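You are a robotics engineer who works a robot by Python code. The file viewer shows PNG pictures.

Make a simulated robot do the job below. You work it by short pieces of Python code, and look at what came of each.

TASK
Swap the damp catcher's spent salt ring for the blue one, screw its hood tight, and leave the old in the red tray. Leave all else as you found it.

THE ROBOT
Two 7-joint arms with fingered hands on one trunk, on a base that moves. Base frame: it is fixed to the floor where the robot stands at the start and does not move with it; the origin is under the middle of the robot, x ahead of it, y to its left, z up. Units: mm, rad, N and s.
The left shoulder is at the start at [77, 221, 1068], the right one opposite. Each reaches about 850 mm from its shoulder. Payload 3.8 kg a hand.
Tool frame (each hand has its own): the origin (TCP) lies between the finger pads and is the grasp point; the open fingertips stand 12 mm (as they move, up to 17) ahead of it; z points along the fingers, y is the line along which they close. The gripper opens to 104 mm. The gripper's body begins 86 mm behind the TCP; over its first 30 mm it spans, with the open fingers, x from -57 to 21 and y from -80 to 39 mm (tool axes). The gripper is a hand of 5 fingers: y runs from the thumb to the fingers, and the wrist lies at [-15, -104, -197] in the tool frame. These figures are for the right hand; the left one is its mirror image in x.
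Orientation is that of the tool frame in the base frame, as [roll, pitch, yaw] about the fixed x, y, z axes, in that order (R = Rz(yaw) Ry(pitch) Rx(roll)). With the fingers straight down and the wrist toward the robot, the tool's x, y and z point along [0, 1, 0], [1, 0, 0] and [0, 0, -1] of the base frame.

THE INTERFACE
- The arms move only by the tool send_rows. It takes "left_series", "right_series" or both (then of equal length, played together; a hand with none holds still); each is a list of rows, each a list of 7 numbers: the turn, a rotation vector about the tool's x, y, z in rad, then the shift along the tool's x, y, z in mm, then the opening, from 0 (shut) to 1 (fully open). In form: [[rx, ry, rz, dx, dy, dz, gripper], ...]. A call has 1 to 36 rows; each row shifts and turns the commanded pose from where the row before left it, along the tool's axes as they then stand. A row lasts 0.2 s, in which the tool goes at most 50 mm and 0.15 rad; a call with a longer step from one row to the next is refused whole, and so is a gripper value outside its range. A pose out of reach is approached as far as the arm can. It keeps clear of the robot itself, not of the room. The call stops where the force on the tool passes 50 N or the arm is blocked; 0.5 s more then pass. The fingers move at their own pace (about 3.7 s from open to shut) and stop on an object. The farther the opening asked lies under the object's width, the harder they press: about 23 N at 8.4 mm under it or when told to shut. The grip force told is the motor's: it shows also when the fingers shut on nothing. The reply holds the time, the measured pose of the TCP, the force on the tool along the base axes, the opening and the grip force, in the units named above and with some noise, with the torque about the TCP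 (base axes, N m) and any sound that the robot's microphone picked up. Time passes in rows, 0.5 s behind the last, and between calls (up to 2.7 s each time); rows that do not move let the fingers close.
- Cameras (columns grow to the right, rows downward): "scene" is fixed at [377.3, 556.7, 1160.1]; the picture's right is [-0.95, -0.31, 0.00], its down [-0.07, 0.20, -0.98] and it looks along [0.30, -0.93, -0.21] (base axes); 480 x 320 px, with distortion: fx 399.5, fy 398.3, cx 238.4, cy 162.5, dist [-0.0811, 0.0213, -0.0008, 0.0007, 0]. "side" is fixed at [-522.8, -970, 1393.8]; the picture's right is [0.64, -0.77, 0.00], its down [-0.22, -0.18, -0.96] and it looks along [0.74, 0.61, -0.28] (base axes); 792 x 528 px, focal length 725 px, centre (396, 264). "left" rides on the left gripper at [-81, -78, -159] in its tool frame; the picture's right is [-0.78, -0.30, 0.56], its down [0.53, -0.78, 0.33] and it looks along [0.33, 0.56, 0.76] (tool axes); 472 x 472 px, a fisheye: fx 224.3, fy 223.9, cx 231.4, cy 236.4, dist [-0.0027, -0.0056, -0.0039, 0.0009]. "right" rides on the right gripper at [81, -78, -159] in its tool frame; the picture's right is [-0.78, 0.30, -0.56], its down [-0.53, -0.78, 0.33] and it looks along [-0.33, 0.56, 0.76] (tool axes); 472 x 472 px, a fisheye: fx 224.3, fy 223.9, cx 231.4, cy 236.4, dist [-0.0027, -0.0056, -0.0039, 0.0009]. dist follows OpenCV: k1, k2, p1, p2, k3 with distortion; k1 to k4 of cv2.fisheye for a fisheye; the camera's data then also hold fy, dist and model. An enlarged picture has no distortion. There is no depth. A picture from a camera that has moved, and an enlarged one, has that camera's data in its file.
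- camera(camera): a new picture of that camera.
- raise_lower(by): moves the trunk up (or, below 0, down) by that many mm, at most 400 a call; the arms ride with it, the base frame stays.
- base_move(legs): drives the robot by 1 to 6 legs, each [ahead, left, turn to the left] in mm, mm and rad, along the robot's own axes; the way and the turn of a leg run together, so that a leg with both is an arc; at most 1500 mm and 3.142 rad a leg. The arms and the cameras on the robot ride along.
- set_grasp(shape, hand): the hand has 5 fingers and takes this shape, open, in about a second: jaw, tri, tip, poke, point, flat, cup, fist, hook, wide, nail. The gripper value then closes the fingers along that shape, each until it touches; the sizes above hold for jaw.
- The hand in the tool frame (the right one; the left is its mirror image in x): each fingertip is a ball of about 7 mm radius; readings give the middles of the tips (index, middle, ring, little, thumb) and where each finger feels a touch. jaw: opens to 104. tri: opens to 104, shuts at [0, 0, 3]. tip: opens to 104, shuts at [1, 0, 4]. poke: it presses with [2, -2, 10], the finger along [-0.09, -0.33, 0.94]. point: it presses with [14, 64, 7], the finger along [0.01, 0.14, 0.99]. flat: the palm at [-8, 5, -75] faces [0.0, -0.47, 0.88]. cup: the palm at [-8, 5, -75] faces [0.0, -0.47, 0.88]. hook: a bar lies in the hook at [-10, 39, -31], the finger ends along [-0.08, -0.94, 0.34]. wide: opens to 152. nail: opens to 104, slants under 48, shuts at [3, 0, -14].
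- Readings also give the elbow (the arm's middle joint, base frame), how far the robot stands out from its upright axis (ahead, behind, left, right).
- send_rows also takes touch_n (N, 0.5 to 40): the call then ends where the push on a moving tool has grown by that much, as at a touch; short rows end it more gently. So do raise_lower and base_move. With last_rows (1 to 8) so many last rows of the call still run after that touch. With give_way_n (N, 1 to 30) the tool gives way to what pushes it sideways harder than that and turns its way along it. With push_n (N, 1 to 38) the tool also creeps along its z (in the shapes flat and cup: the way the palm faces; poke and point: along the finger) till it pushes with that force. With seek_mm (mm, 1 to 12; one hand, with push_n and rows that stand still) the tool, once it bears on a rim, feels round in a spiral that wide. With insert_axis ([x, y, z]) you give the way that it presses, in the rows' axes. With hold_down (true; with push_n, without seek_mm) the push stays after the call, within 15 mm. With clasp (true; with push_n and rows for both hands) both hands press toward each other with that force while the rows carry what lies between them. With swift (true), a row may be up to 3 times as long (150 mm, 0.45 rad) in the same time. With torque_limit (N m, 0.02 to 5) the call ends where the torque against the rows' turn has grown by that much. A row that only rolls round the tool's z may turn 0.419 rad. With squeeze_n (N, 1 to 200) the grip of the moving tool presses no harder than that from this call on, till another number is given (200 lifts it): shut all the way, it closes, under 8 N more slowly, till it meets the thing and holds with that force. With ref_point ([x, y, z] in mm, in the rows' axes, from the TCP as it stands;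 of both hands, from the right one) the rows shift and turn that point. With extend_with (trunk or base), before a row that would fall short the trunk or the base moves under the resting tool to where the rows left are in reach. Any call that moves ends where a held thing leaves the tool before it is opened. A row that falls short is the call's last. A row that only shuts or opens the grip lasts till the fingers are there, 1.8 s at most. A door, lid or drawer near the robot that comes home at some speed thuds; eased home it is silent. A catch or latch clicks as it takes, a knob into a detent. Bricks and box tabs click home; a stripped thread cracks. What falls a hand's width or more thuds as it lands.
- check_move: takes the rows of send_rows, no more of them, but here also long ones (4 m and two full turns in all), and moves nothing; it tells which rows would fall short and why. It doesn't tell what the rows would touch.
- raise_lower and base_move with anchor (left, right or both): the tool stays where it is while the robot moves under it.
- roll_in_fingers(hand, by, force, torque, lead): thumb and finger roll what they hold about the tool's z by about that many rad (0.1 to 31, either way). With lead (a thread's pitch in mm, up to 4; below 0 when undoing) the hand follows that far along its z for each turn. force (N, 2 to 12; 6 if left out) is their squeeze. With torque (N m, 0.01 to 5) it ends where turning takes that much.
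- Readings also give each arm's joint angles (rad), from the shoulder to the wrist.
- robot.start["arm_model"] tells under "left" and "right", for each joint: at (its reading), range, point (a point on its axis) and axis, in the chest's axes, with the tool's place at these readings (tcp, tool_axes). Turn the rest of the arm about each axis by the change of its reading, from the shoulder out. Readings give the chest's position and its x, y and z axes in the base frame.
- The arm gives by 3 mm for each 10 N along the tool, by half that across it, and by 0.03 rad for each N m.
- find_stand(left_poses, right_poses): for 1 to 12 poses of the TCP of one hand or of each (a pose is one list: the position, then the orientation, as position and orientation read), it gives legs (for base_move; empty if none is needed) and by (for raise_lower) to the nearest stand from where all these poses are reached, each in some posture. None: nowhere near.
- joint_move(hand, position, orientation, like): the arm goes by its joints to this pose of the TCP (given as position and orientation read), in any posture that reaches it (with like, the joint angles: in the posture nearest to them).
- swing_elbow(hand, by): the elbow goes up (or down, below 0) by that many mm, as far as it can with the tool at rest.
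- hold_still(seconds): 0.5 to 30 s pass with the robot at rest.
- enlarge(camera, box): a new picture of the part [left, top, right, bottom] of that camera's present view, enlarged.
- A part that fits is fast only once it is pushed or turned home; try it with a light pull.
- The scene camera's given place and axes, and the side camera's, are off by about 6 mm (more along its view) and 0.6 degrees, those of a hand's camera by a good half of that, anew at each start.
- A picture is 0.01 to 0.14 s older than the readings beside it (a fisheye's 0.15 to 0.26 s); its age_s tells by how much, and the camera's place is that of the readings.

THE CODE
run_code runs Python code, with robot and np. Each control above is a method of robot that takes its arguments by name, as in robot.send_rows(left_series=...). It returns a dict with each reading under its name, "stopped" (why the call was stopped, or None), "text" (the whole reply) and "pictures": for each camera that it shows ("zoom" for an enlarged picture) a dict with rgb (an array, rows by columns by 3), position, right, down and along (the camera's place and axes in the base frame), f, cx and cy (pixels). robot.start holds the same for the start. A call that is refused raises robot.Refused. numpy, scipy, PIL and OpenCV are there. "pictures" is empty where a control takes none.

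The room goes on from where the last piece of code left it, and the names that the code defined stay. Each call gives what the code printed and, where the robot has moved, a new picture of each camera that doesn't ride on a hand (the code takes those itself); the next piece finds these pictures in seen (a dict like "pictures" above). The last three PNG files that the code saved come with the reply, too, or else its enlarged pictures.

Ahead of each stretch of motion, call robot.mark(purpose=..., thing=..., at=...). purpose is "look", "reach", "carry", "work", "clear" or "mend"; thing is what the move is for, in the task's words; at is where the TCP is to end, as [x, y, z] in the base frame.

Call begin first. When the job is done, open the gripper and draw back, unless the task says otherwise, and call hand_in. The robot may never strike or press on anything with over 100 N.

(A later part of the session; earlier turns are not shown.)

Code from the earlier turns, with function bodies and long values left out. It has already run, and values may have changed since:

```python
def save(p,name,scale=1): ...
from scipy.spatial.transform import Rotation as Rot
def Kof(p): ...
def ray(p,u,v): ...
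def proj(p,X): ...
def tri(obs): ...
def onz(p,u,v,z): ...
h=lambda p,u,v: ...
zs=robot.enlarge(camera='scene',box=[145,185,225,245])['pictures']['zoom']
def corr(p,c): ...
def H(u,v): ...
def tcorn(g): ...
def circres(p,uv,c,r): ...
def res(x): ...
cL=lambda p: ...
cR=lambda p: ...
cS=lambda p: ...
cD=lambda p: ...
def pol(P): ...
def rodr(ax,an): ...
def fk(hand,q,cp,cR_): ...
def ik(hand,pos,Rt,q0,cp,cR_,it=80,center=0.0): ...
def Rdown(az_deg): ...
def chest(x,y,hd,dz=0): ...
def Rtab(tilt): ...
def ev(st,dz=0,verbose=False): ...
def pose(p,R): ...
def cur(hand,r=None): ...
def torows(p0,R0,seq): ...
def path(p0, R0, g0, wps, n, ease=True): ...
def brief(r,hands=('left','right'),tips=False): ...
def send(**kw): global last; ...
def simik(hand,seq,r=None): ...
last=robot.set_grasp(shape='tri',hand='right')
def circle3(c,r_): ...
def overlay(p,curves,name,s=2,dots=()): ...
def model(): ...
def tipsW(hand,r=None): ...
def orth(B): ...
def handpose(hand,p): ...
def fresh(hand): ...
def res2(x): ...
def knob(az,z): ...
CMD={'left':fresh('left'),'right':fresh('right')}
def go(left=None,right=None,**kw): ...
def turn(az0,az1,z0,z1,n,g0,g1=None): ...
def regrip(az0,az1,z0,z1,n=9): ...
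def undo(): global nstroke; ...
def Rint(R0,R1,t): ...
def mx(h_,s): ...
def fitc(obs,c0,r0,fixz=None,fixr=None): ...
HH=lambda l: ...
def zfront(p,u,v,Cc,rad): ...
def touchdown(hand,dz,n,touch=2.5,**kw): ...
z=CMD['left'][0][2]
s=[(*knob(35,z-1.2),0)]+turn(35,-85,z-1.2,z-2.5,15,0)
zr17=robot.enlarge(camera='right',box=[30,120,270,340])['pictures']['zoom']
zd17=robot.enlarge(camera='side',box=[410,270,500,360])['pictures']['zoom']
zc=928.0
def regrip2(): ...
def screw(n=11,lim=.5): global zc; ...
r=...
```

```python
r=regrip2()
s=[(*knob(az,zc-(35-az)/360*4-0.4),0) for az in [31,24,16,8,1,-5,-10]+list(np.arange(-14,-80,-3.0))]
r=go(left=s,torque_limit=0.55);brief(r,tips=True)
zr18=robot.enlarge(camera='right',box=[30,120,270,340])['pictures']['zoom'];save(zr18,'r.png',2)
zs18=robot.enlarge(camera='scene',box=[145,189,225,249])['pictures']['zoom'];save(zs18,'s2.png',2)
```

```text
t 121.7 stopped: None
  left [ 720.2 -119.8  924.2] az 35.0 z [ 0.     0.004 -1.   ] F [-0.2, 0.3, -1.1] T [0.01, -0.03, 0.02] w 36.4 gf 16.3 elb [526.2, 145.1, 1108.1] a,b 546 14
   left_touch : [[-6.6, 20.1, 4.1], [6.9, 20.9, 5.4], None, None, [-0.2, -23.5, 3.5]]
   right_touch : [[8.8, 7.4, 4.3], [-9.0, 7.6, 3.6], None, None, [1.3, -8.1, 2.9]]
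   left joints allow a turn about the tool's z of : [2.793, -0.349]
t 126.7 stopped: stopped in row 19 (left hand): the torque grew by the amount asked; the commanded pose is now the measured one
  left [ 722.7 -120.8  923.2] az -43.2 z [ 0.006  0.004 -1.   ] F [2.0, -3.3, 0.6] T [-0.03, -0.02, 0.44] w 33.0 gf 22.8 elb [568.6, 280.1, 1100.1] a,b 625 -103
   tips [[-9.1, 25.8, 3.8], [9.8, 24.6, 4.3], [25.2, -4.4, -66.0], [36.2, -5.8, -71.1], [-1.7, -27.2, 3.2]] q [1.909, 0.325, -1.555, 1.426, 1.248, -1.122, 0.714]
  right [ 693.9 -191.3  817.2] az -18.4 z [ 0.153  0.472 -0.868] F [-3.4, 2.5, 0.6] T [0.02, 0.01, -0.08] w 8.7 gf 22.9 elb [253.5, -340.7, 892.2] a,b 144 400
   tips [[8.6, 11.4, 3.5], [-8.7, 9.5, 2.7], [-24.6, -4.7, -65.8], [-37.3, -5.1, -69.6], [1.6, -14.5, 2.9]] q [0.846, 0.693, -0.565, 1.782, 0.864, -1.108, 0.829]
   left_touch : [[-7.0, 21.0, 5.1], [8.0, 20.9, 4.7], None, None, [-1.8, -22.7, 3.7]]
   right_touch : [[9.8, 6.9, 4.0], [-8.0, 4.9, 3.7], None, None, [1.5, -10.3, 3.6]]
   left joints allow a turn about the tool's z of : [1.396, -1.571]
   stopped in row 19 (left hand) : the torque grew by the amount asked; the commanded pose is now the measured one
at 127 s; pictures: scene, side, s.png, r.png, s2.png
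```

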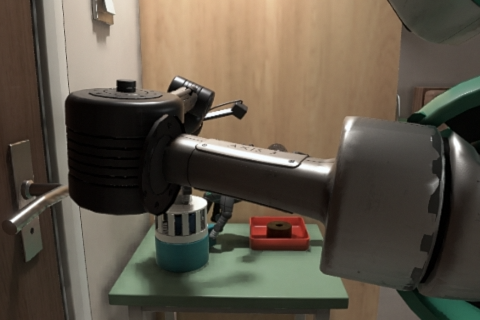

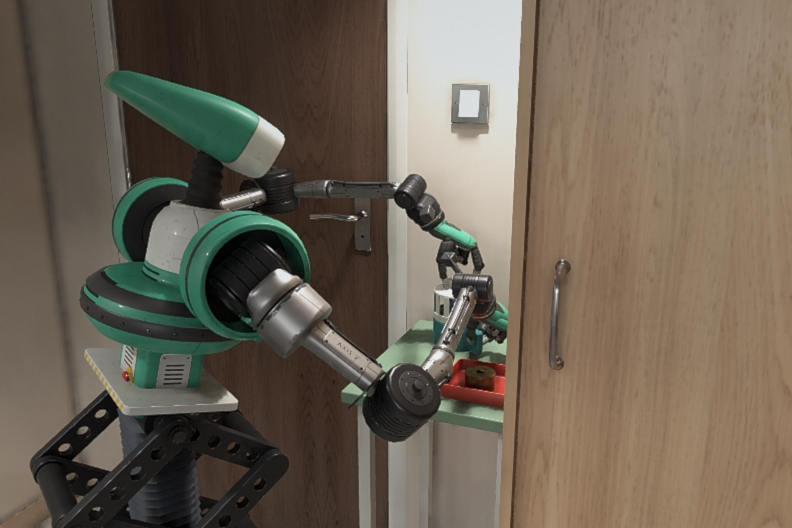

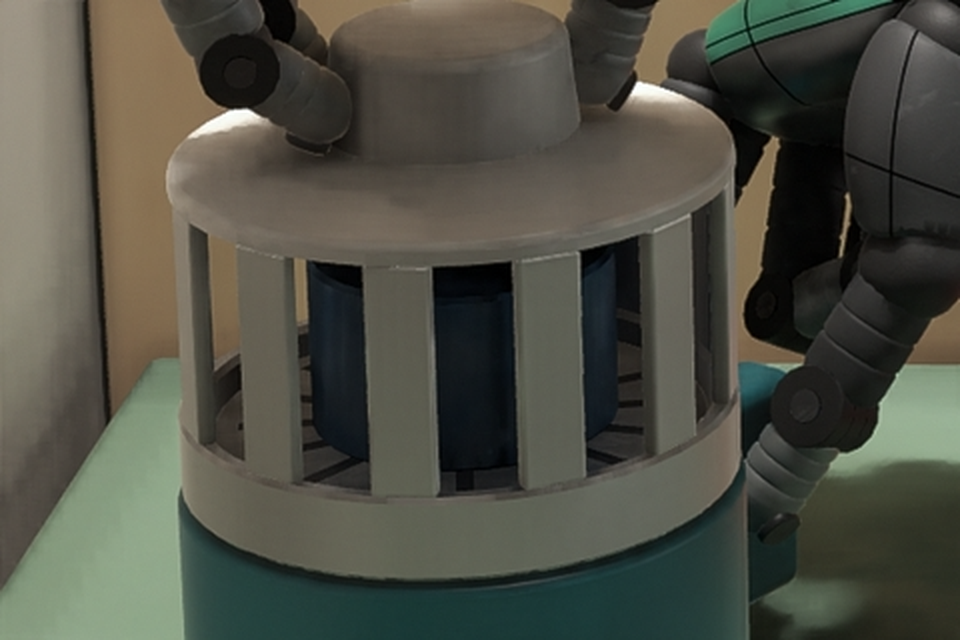

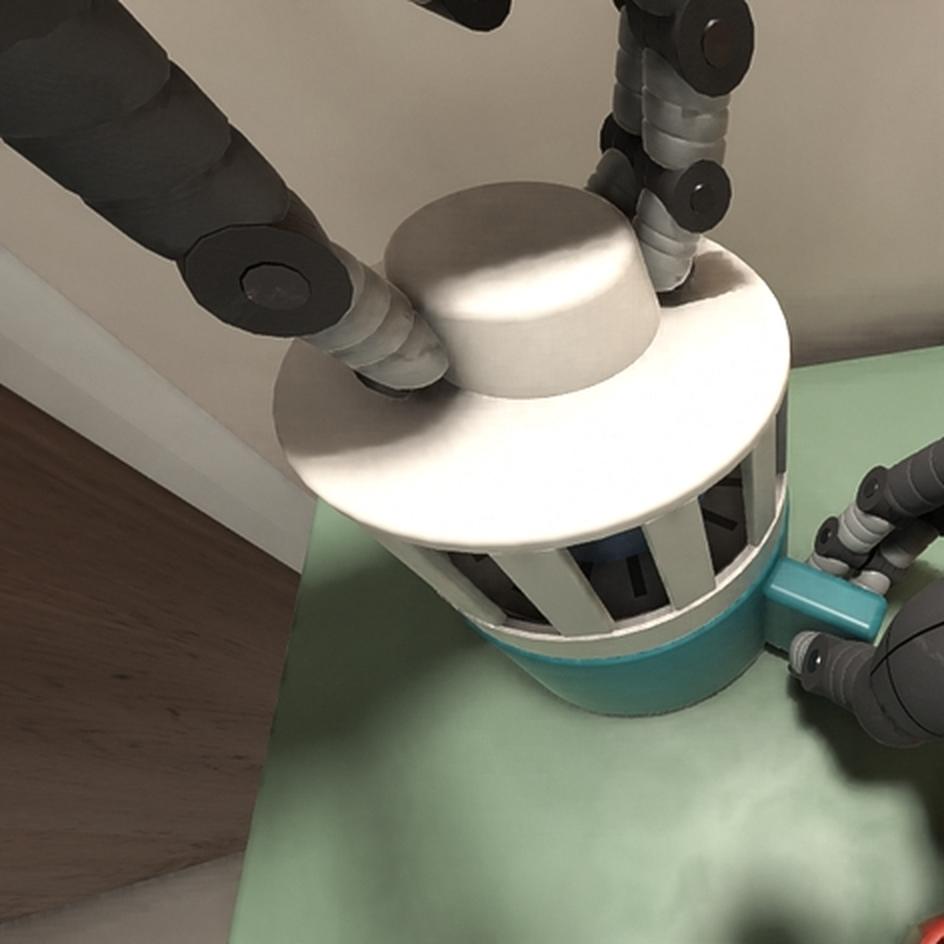

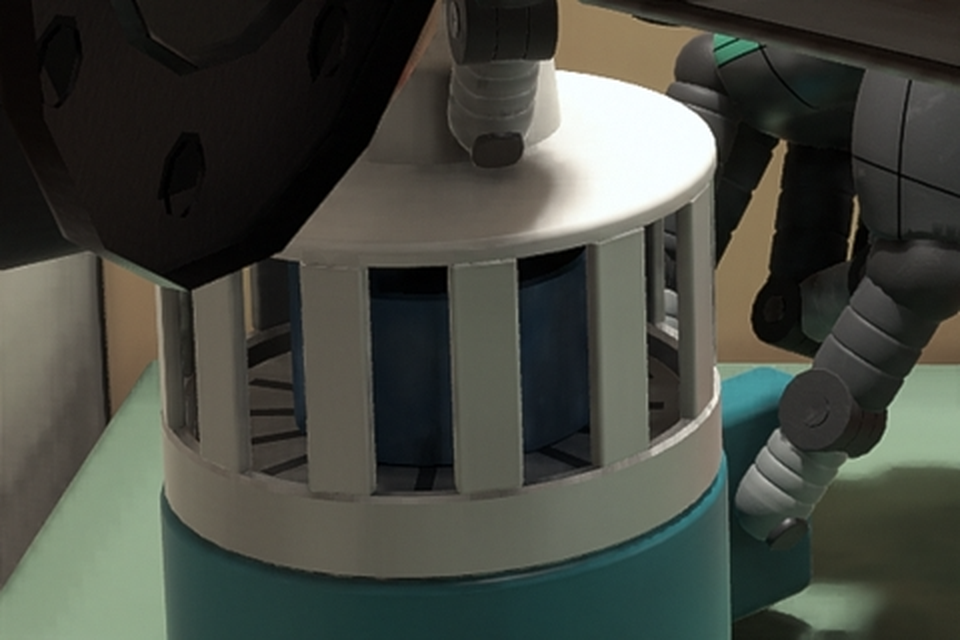

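```python
p,R=CMD['left'];p=(p+np.array(last['left_position']))/2;CMD['left']=(p,R)
robot.mark(purpose='work',thing='hood',at=[float(v) for v in p])
s=[(p+R[:,2]*min(i,3)*0.5,R@Rot.from_euler('z',np.radians(2*i)).as_matrix(),0) for i in range(1,7)]
r=go(left=s,torque_limit=0.35);brief(r,tips=True)
zr19=robot.enlarge(camera='right',box=[30,120,270,340])['pictures']['zoom'];save(zr19,'r.png',2)
zs19=robot.enlarge(camera='scene',box=[145,189,225,249])['pictures']['zoom'];save(zs19,'s2.png',2)
```

```text
t 129.4 stopped: stopped in row 6 (left hand): the torque grew by the amount asked; the commanded pose is now the measured one
  left [ 726.2 -119.   925.3] az -52.6 z [ 0.012  0.001 -1.   ] F [2.6, -1.3, 1.2] T [0.02, 0.01, 0.0] w 19.9 gf 23.0 elb [568.8, 279.4, 1088.8] a,b 625 -103
   tips [[-8.5, 6.8, -0.3], [9.2, 9.9, 0.2], [25.2, -4.4, -66.0], [36.2, -5.8, -71.1], [4.2, 1.0, -4.6]] q [1.878, 0.346, -1.513, 1.4, 1.328, -1.072, 0.478]
  right [ 694.1 -190.5  817.8] az -18.5 z [ 0.154  0.47  -0.869] F [0.3, 0.9, 1.3] T [-0.01, 0.01, 0.05] w 8.4 gf 22.6 elb [254.4, -339.7, 891.6] a,b 145 399
   tips [[10.9, 11.4, 3.6], [-8.9, 14.9, 5.3], [-24.6, -4.7, -65.8], [-37.3, -5.1, -69.6], [-3.3, -11.4, 2.0]] q [0.846, 0.695, -0.565, 1.785, 0.864, -1.114, 0.834]
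   left_touch : [[-7.7, 1.8, -0.3], None, None, None, None]
   right_touch : [[9.7, 7.6, 3.0], [-9.0, 10.7, 3.6], None, None, [-2.3, -7.4, 3.3]]
   left joints allow a turn about the tool's z of : [1.222, -1.745]
   stopped in row 6 (left hand) : the torque grew by the amount asked; the commanded pose is now the measured one
at 129 s; pictures: scene, side, r.png, s2.png
```

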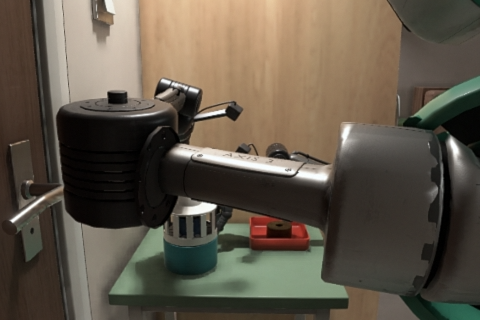

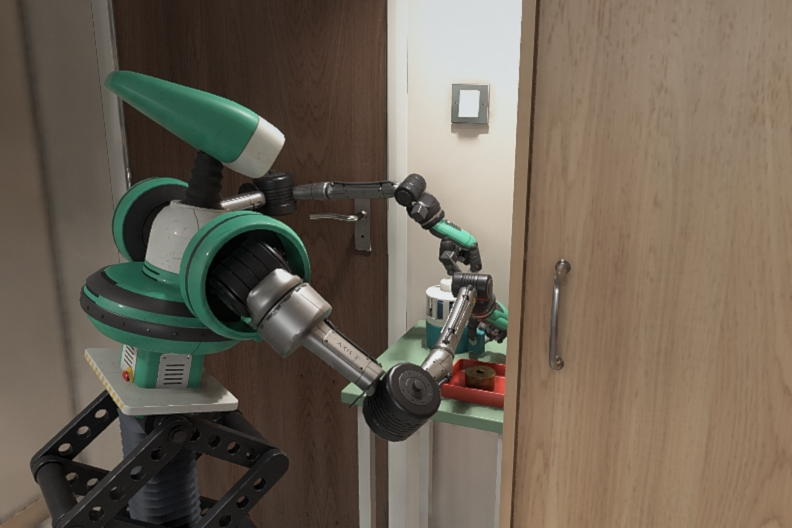

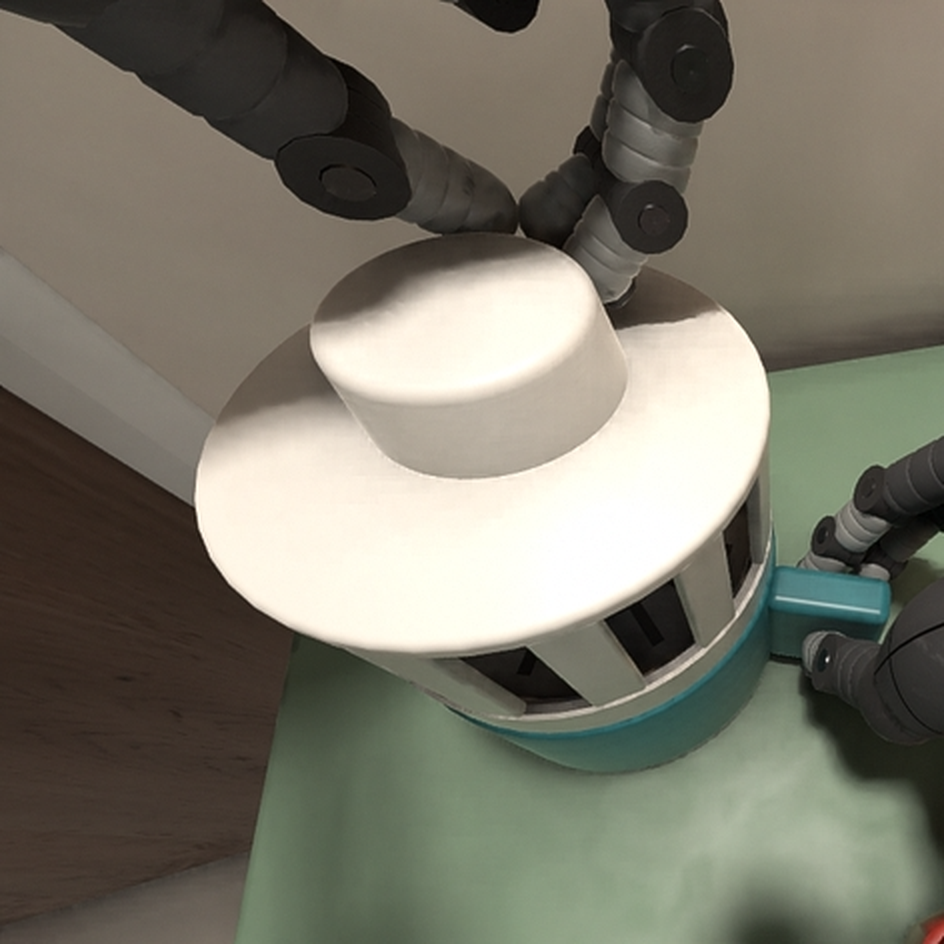

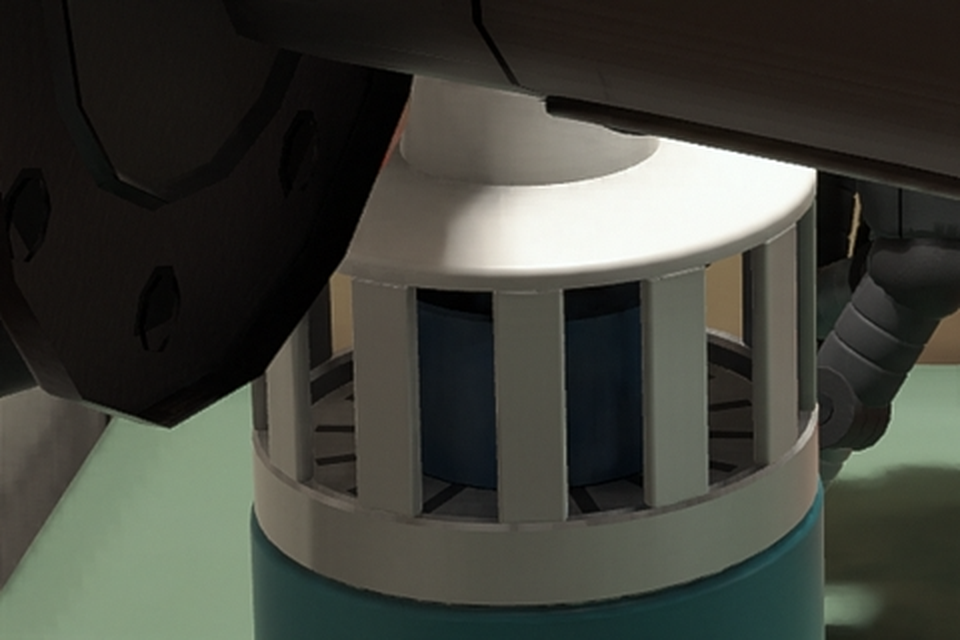

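```python
pr=cR(zr19)
print('hood',fitc([(pr,HH([(195,495),(215,410),(290,337),(680,280),(750,345),(771,410),(745,510),(660,582),(540,633),(410,652),(300,628),(225,568)]))],[700,-115,903],53.6,fixr=53.6))
print('bottom',fitc([(pr,HH([(520,753),(560,767),(610,772),(680,752),(735,712),(768,660)]))],[700,-115,780],53,fixz=780.2,fixr=52.8))
e1=onz(pr,*H(775,588),833.2);e2=onz(pr,*H(886,597),833.2);print(e1,e2,np.degrees(np.arctan2(*(e2-e1)[1::-1])))
zs20=robot.enlarge(camera='scene',box=[130,170,250,290])['pictures']['zoom'];save(zs20,'s.png',2)
L20=robot.camera(camera='left')['pictures']['left'];save(L20,'l.png',2)
print(last['text'][-600:])
```

```text
hood (array([ 704.08, -116.55,  904.48,   53.6 ]), 0.72)
bottom (array([ 703.18, -115.16,  780.2 ,   52.8 ]), 1.07)
[ 696.2 -170.8  833.2] [ 693.6 -206.4  833.2] -94.17710696890225
9.7, 7.6, 3.0], [-9.0, 10.7, 3.6], -, -, [-2.3, -7.4, 3.3]]
right_joint angles: [0.846, 0.695, -0.565, 1.785, 0.864, -1.114, 0.834]
right_elbow: [254.4, -339.7, 891.6]
left joints allow a turn about the tool's z of: [1.222, -1.745]
trunk travel left (down, up): [-156.0, 301.0]
robot x, y, heading: [141.7, 100.3, -0.282]
stands out: [678.0, 377.0, 361.0, 475.0]
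chest position: [178.4, 93.0, 1078.3]
chest axes: [[0.9341, -0.2693, -0.2344], [0.277, 0.9609, 0.0], [0.2252, -0.0649, 0.9721]]
stopped in row 6 (left hand): the torque grew by the amount asked; the commanded pose is now the measured one
at 129 s; pictures: s.png, l.png
```

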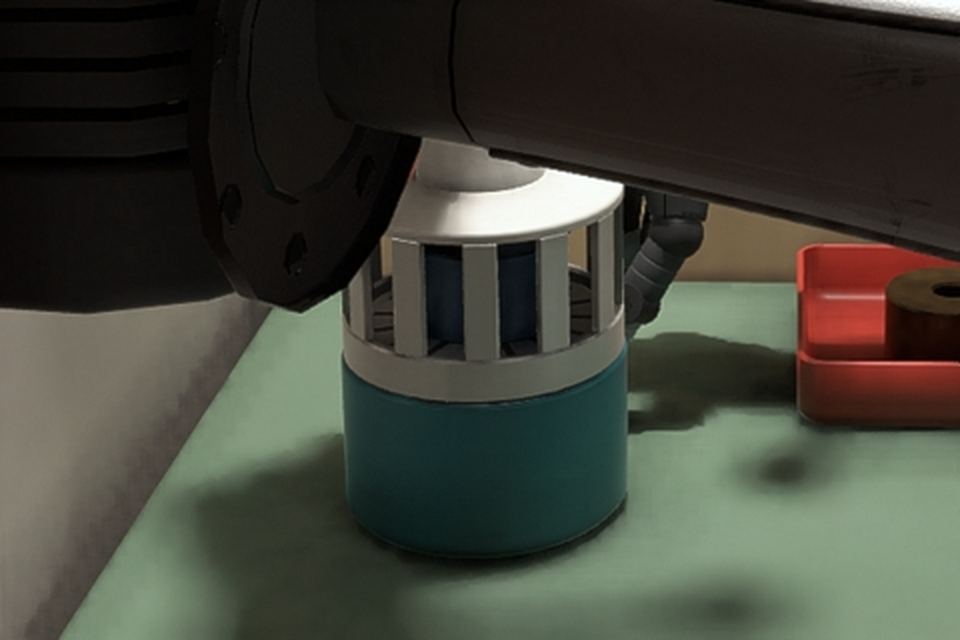

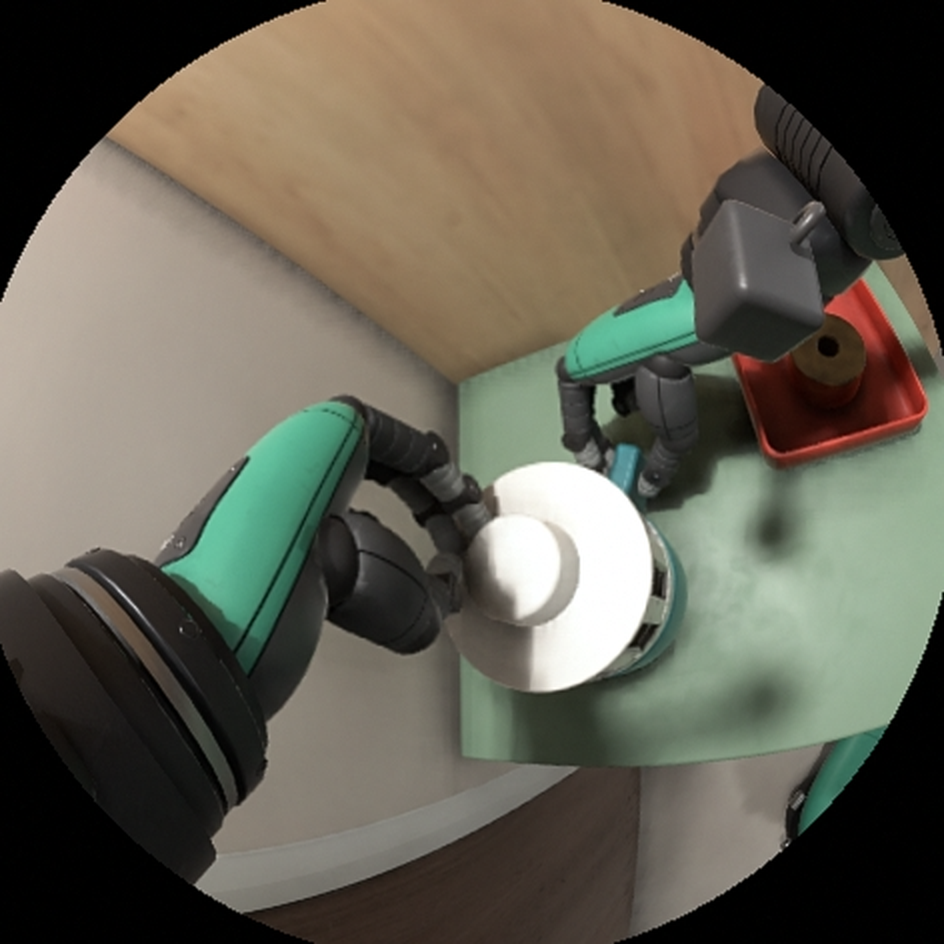

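```python
p,R=CMD['left'];pR,RR=CMD['right']
endL=np.array([630,45,1025.]);endR=np.array([590,-250,945.])
robot.mark(purpose='clear',thing='damp catcher',at=[float(v) for v in endL])
sL=path(p,R,0,[(.12,p+[4,0,10],R,0),(.3,p+[5,2,42],R,.1),(.6,np.array([695,-65,1010]),Rdown(-38),.6),(1,endL,Rdown(-16),1)],22)
RE=Rint(RR,Rdown(0),.7)
sR=[(pR,RR,0)]*3+[(pR,RR,.45)]*5+path(pR,RR,.45,[(.45,pR-RR[:,2]*58+[3,-3,0],RR,.6),(1,endR,RE,1)],14)
print(mx('left',sL),mx('right',sR))
r=go(left=sL,right=sR);brief(r)
zs21=robot.enlarge(camera='scene',box=[140,180,320,300])['pictures']['zoom'];save(zs21,'s.png',2)
R21=robot.camera(camera='right')['pictures']['right'];save(R21,'r.png',2)
L21=robot.camera(camera='left')['pictures']['left'];save(L21,'l.png',2)
```

```text
(np.float64(0.066), np.float64(18.0)) (np.float64(0.078), np.float64(21.4))
t 130.4 stopped: stopped in row 4 (left hand): the held thing left the tool; the commanded pose is now the measured one
  left [ 729.9 -120.3  933.2] az -52.9 z [ 0.012  0.001 -1.   ] F [2.6, -0.5, 0.6] T [-0.01, 0.0, 0.01] w 0.0 gf 11.8 elb [565.9, 281.1, 1094.7] a,b 623 -105
  right [ 693.8 -190.6  818.4] az -18.5 z [ 0.153  0.47  -0.869] F [0.1, 0.6, 2.3] T [0.01, 0.03, 0.06] w 11.0 gf 0.1 elb [253.6, -343.5, 890.9] a,b 143 402
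   left_touch : [None, None, None, None, [-0.9, -4.6, 2.6]]
   right_touch : [[9.5, 6.5, 2.7], [-11.0, 10.1, 4.0], None, None, [-2.3, -8.6, 2.8]]
   left joints allow a turn about the tool's z of : [1.222, -1.745]
   right joints allow a turn about the tool's z of : [2.618, -2.269]
   stopped in row 4 (left hand) : the held thing left the tool; the commanded pose is now the measured one
at 131 s; pictures: scene, side, s.png, r.png, l.png
```

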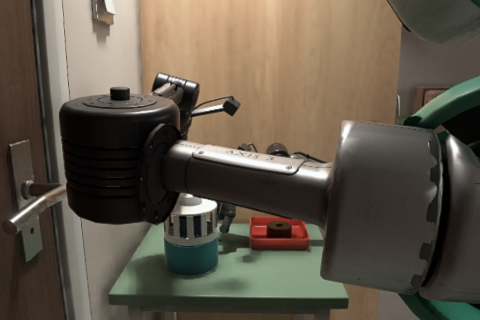

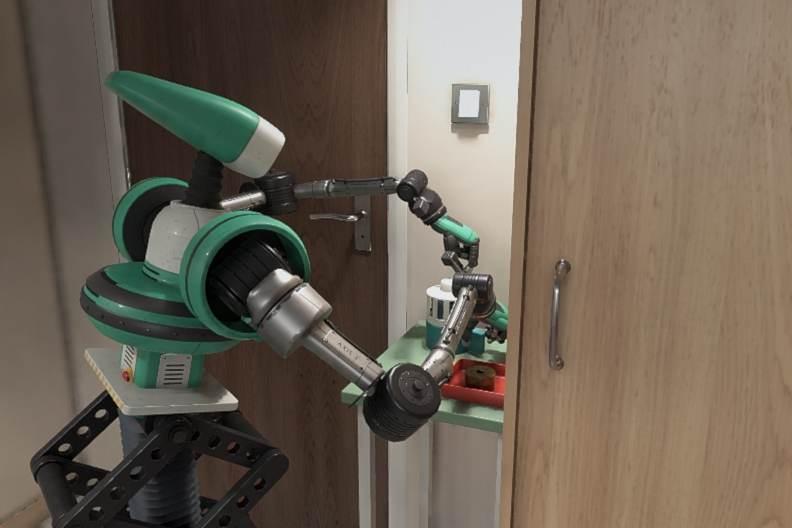

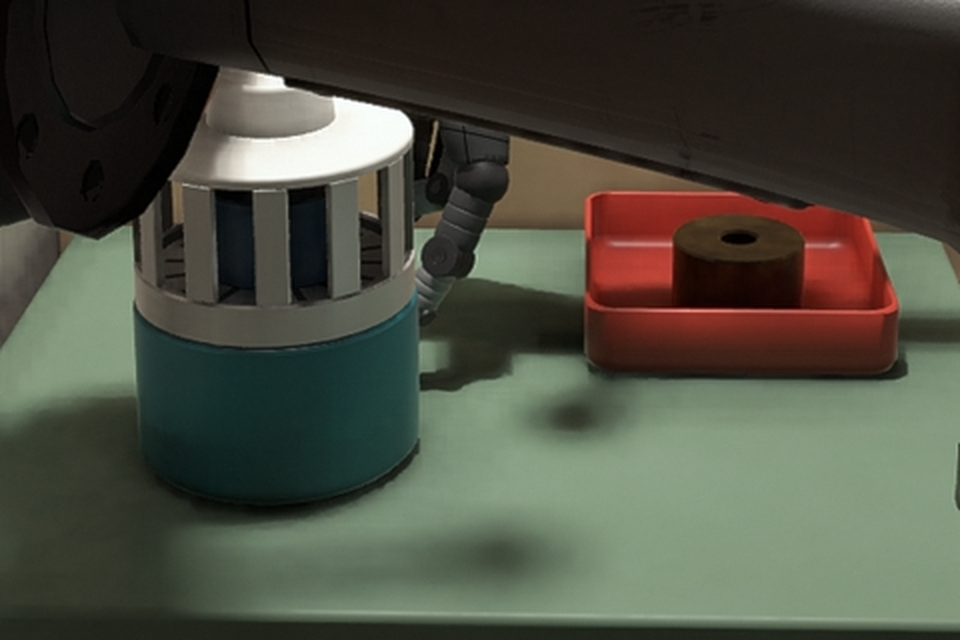

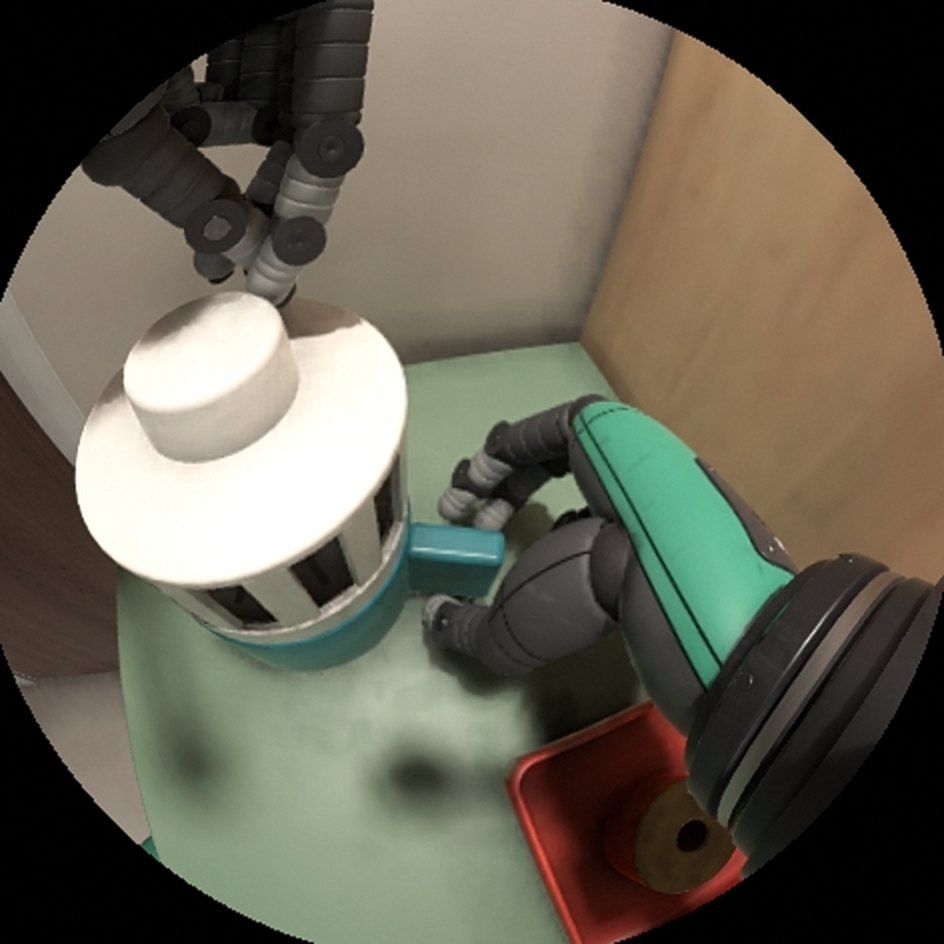

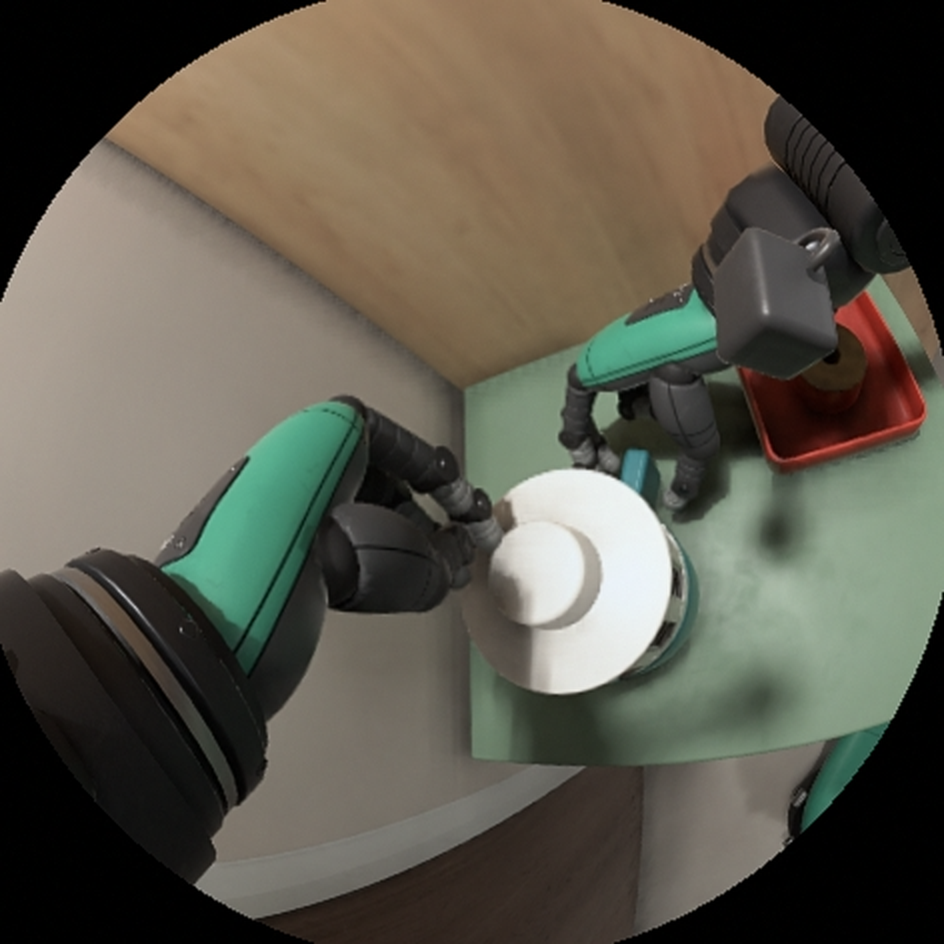

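```python
p,R=CMD['left'];pR,RR=CMD['right']
robot.mark(purpose='clear',thing='damp catcher',at=[float(v) for v in endL])
sL=path(p,R,0,[(.12,p+[3,0,12],R,0),(.28,p+[3,2,38],R,.1),(.6,np.array([695,-65,1010]),Rdown(-38),.6),(1,endL,Rdown(-16),1)],19)
sR=path(pR,RR,.45,[(.45,pR-RR[:,2]*58+[4,-3,0],RR,.6),(1,endR,RE,1)],19)
r=go(left=sL,right=sR);brief(r)
zs21=robot.enlarge(camera='scene',box=[140,180,320,300])['pictures']['zoom'];save(zs21,'s.png',2)
R21=robot.camera(camera='right')['pictures']['right'];save(R21,'r.png',2)
L21=robot.camera(camera='left')['pictures']['left'];save(L21,'l.png',2)
```

```text
t 135.5 stopped: None
  left [ 628.9   44.1 1026.5] az -15.9 z [ 0.004 -0.002 -1.   ] F [0.2, 0.3, 0.6] T [-0.01, 0.01, -0.02] w 95.7 gf 0.0 elb [534.6, 406.2, 1149.6] a,b 629 -234
  right [ 591.5 -250.1  943.9] az -5.6 z [ 0.032  0.152 -0.988] F [0.3, -0.4, -0.3] T [0.01, 0.01, 0.0] w 97.5 gf 0.1 elb [221.3, -393.7, 965.3] a,b 98 441
   left joints allow a turn about the tool's z of : [3.491, -2.269]
   right joints allow a turn about the tool's z of : [2.793, -3.316]
at 137 s; pictures: scene, side, s.png, r.png, l.png
```

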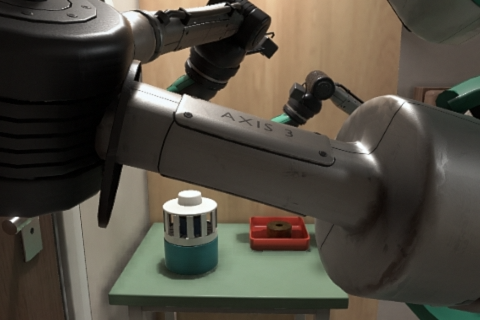

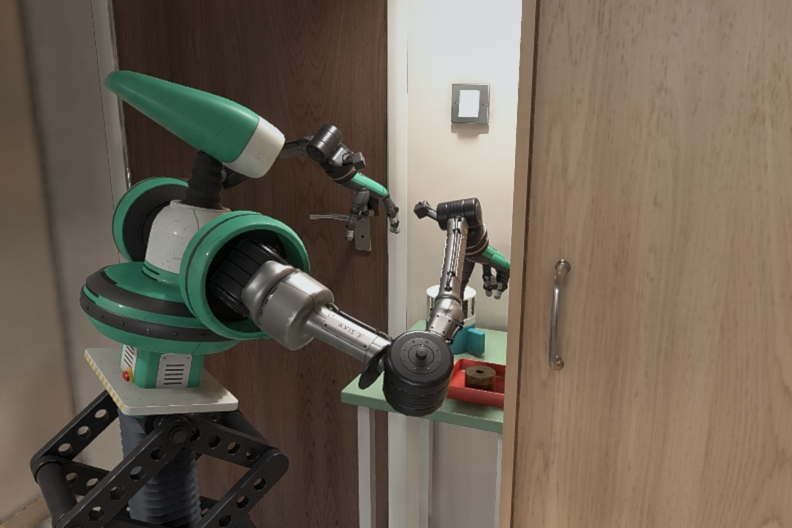

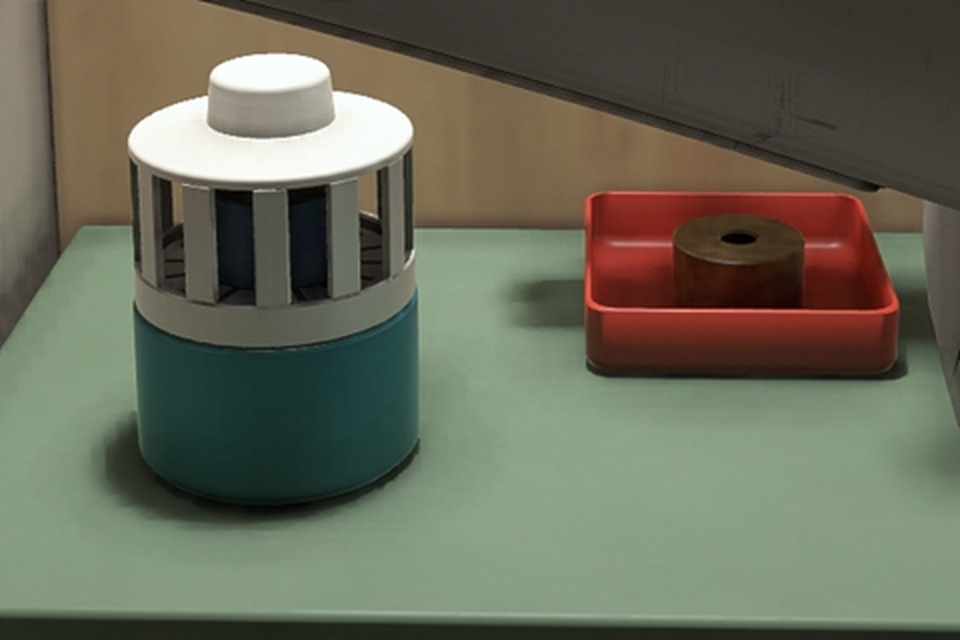

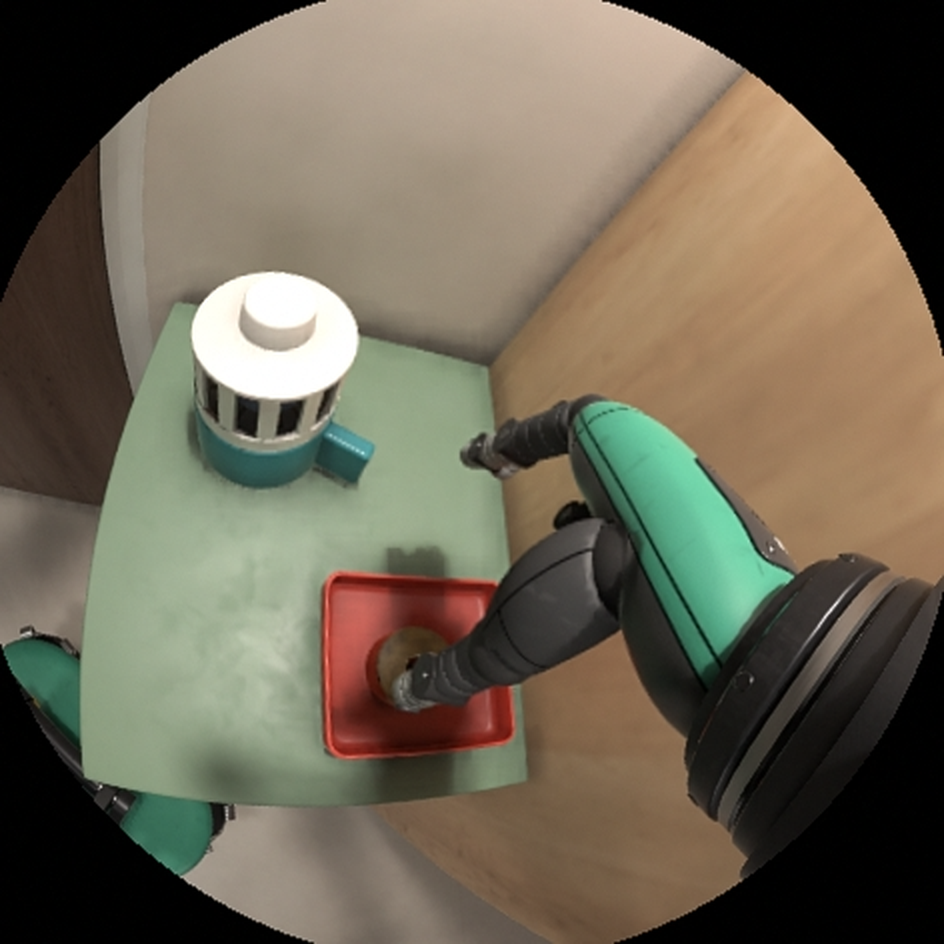

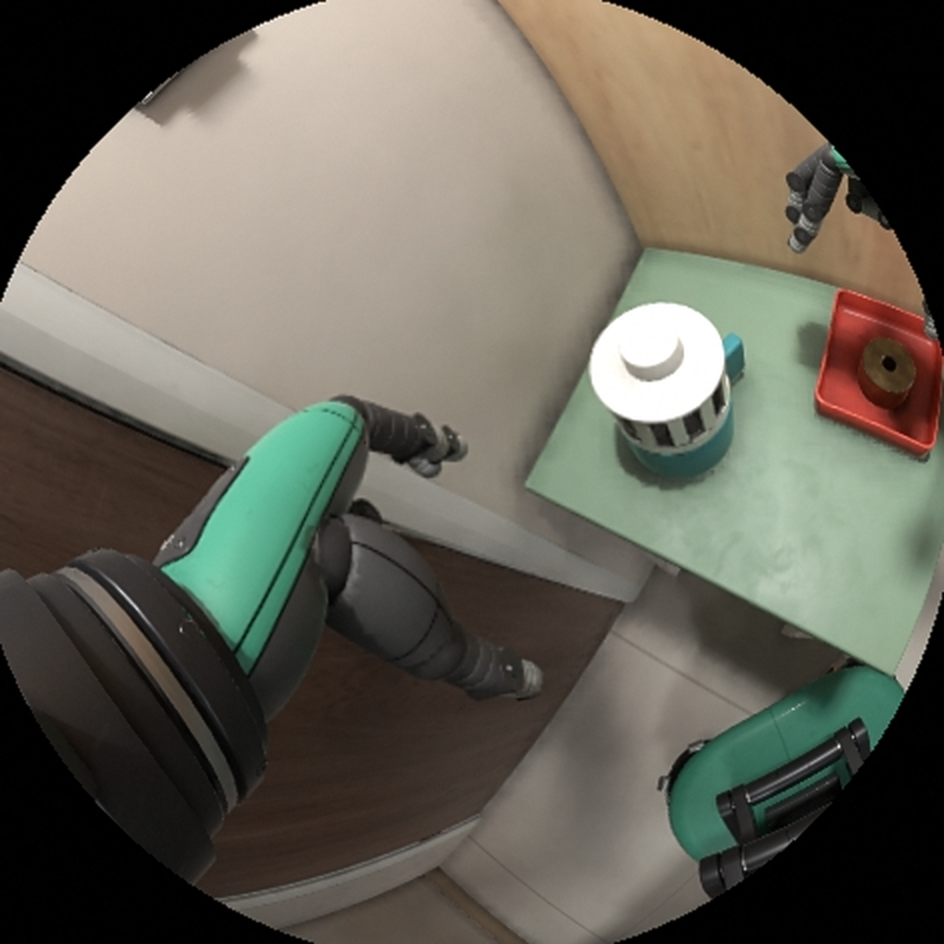

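```python
zs22=robot.enlarge(camera='scene',box=[152,188,232,248])['pictures']['zoom']
im=np.vstack([np.asarray(zs['rgb'])[200:320,70:410],np.asarray(zs22['rgb'])[200:320,70:410]])
save({'rgb':im},'cmp.png',3)
```

```text
at 139 s; pictures: cmp.png
```

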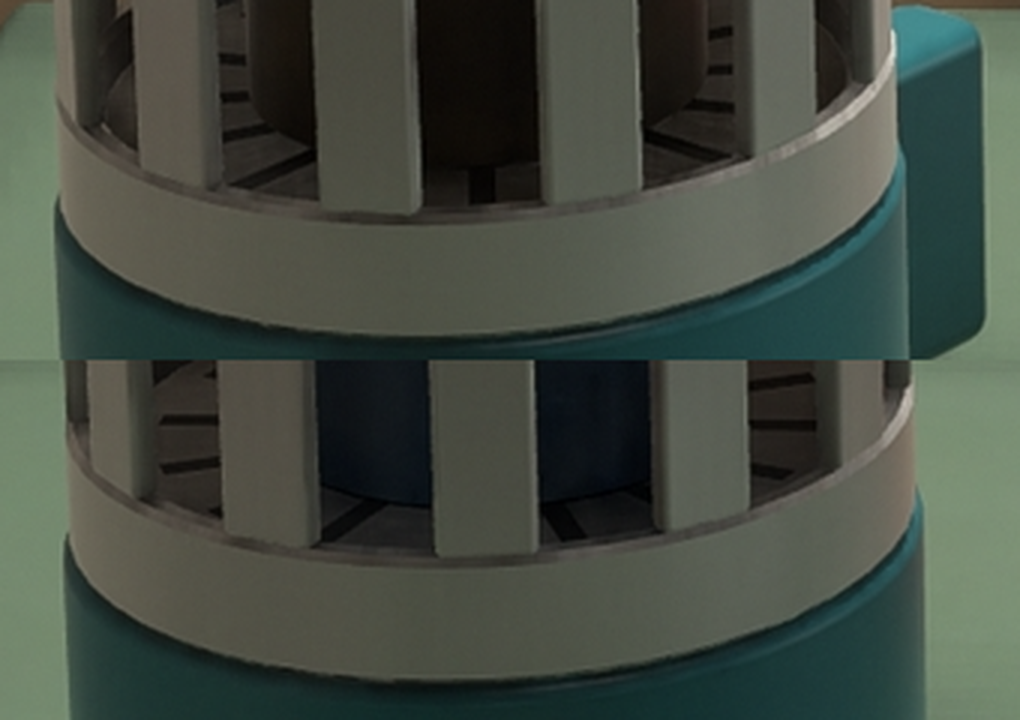

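Request:
hand_in()

```text
Handed in.
```

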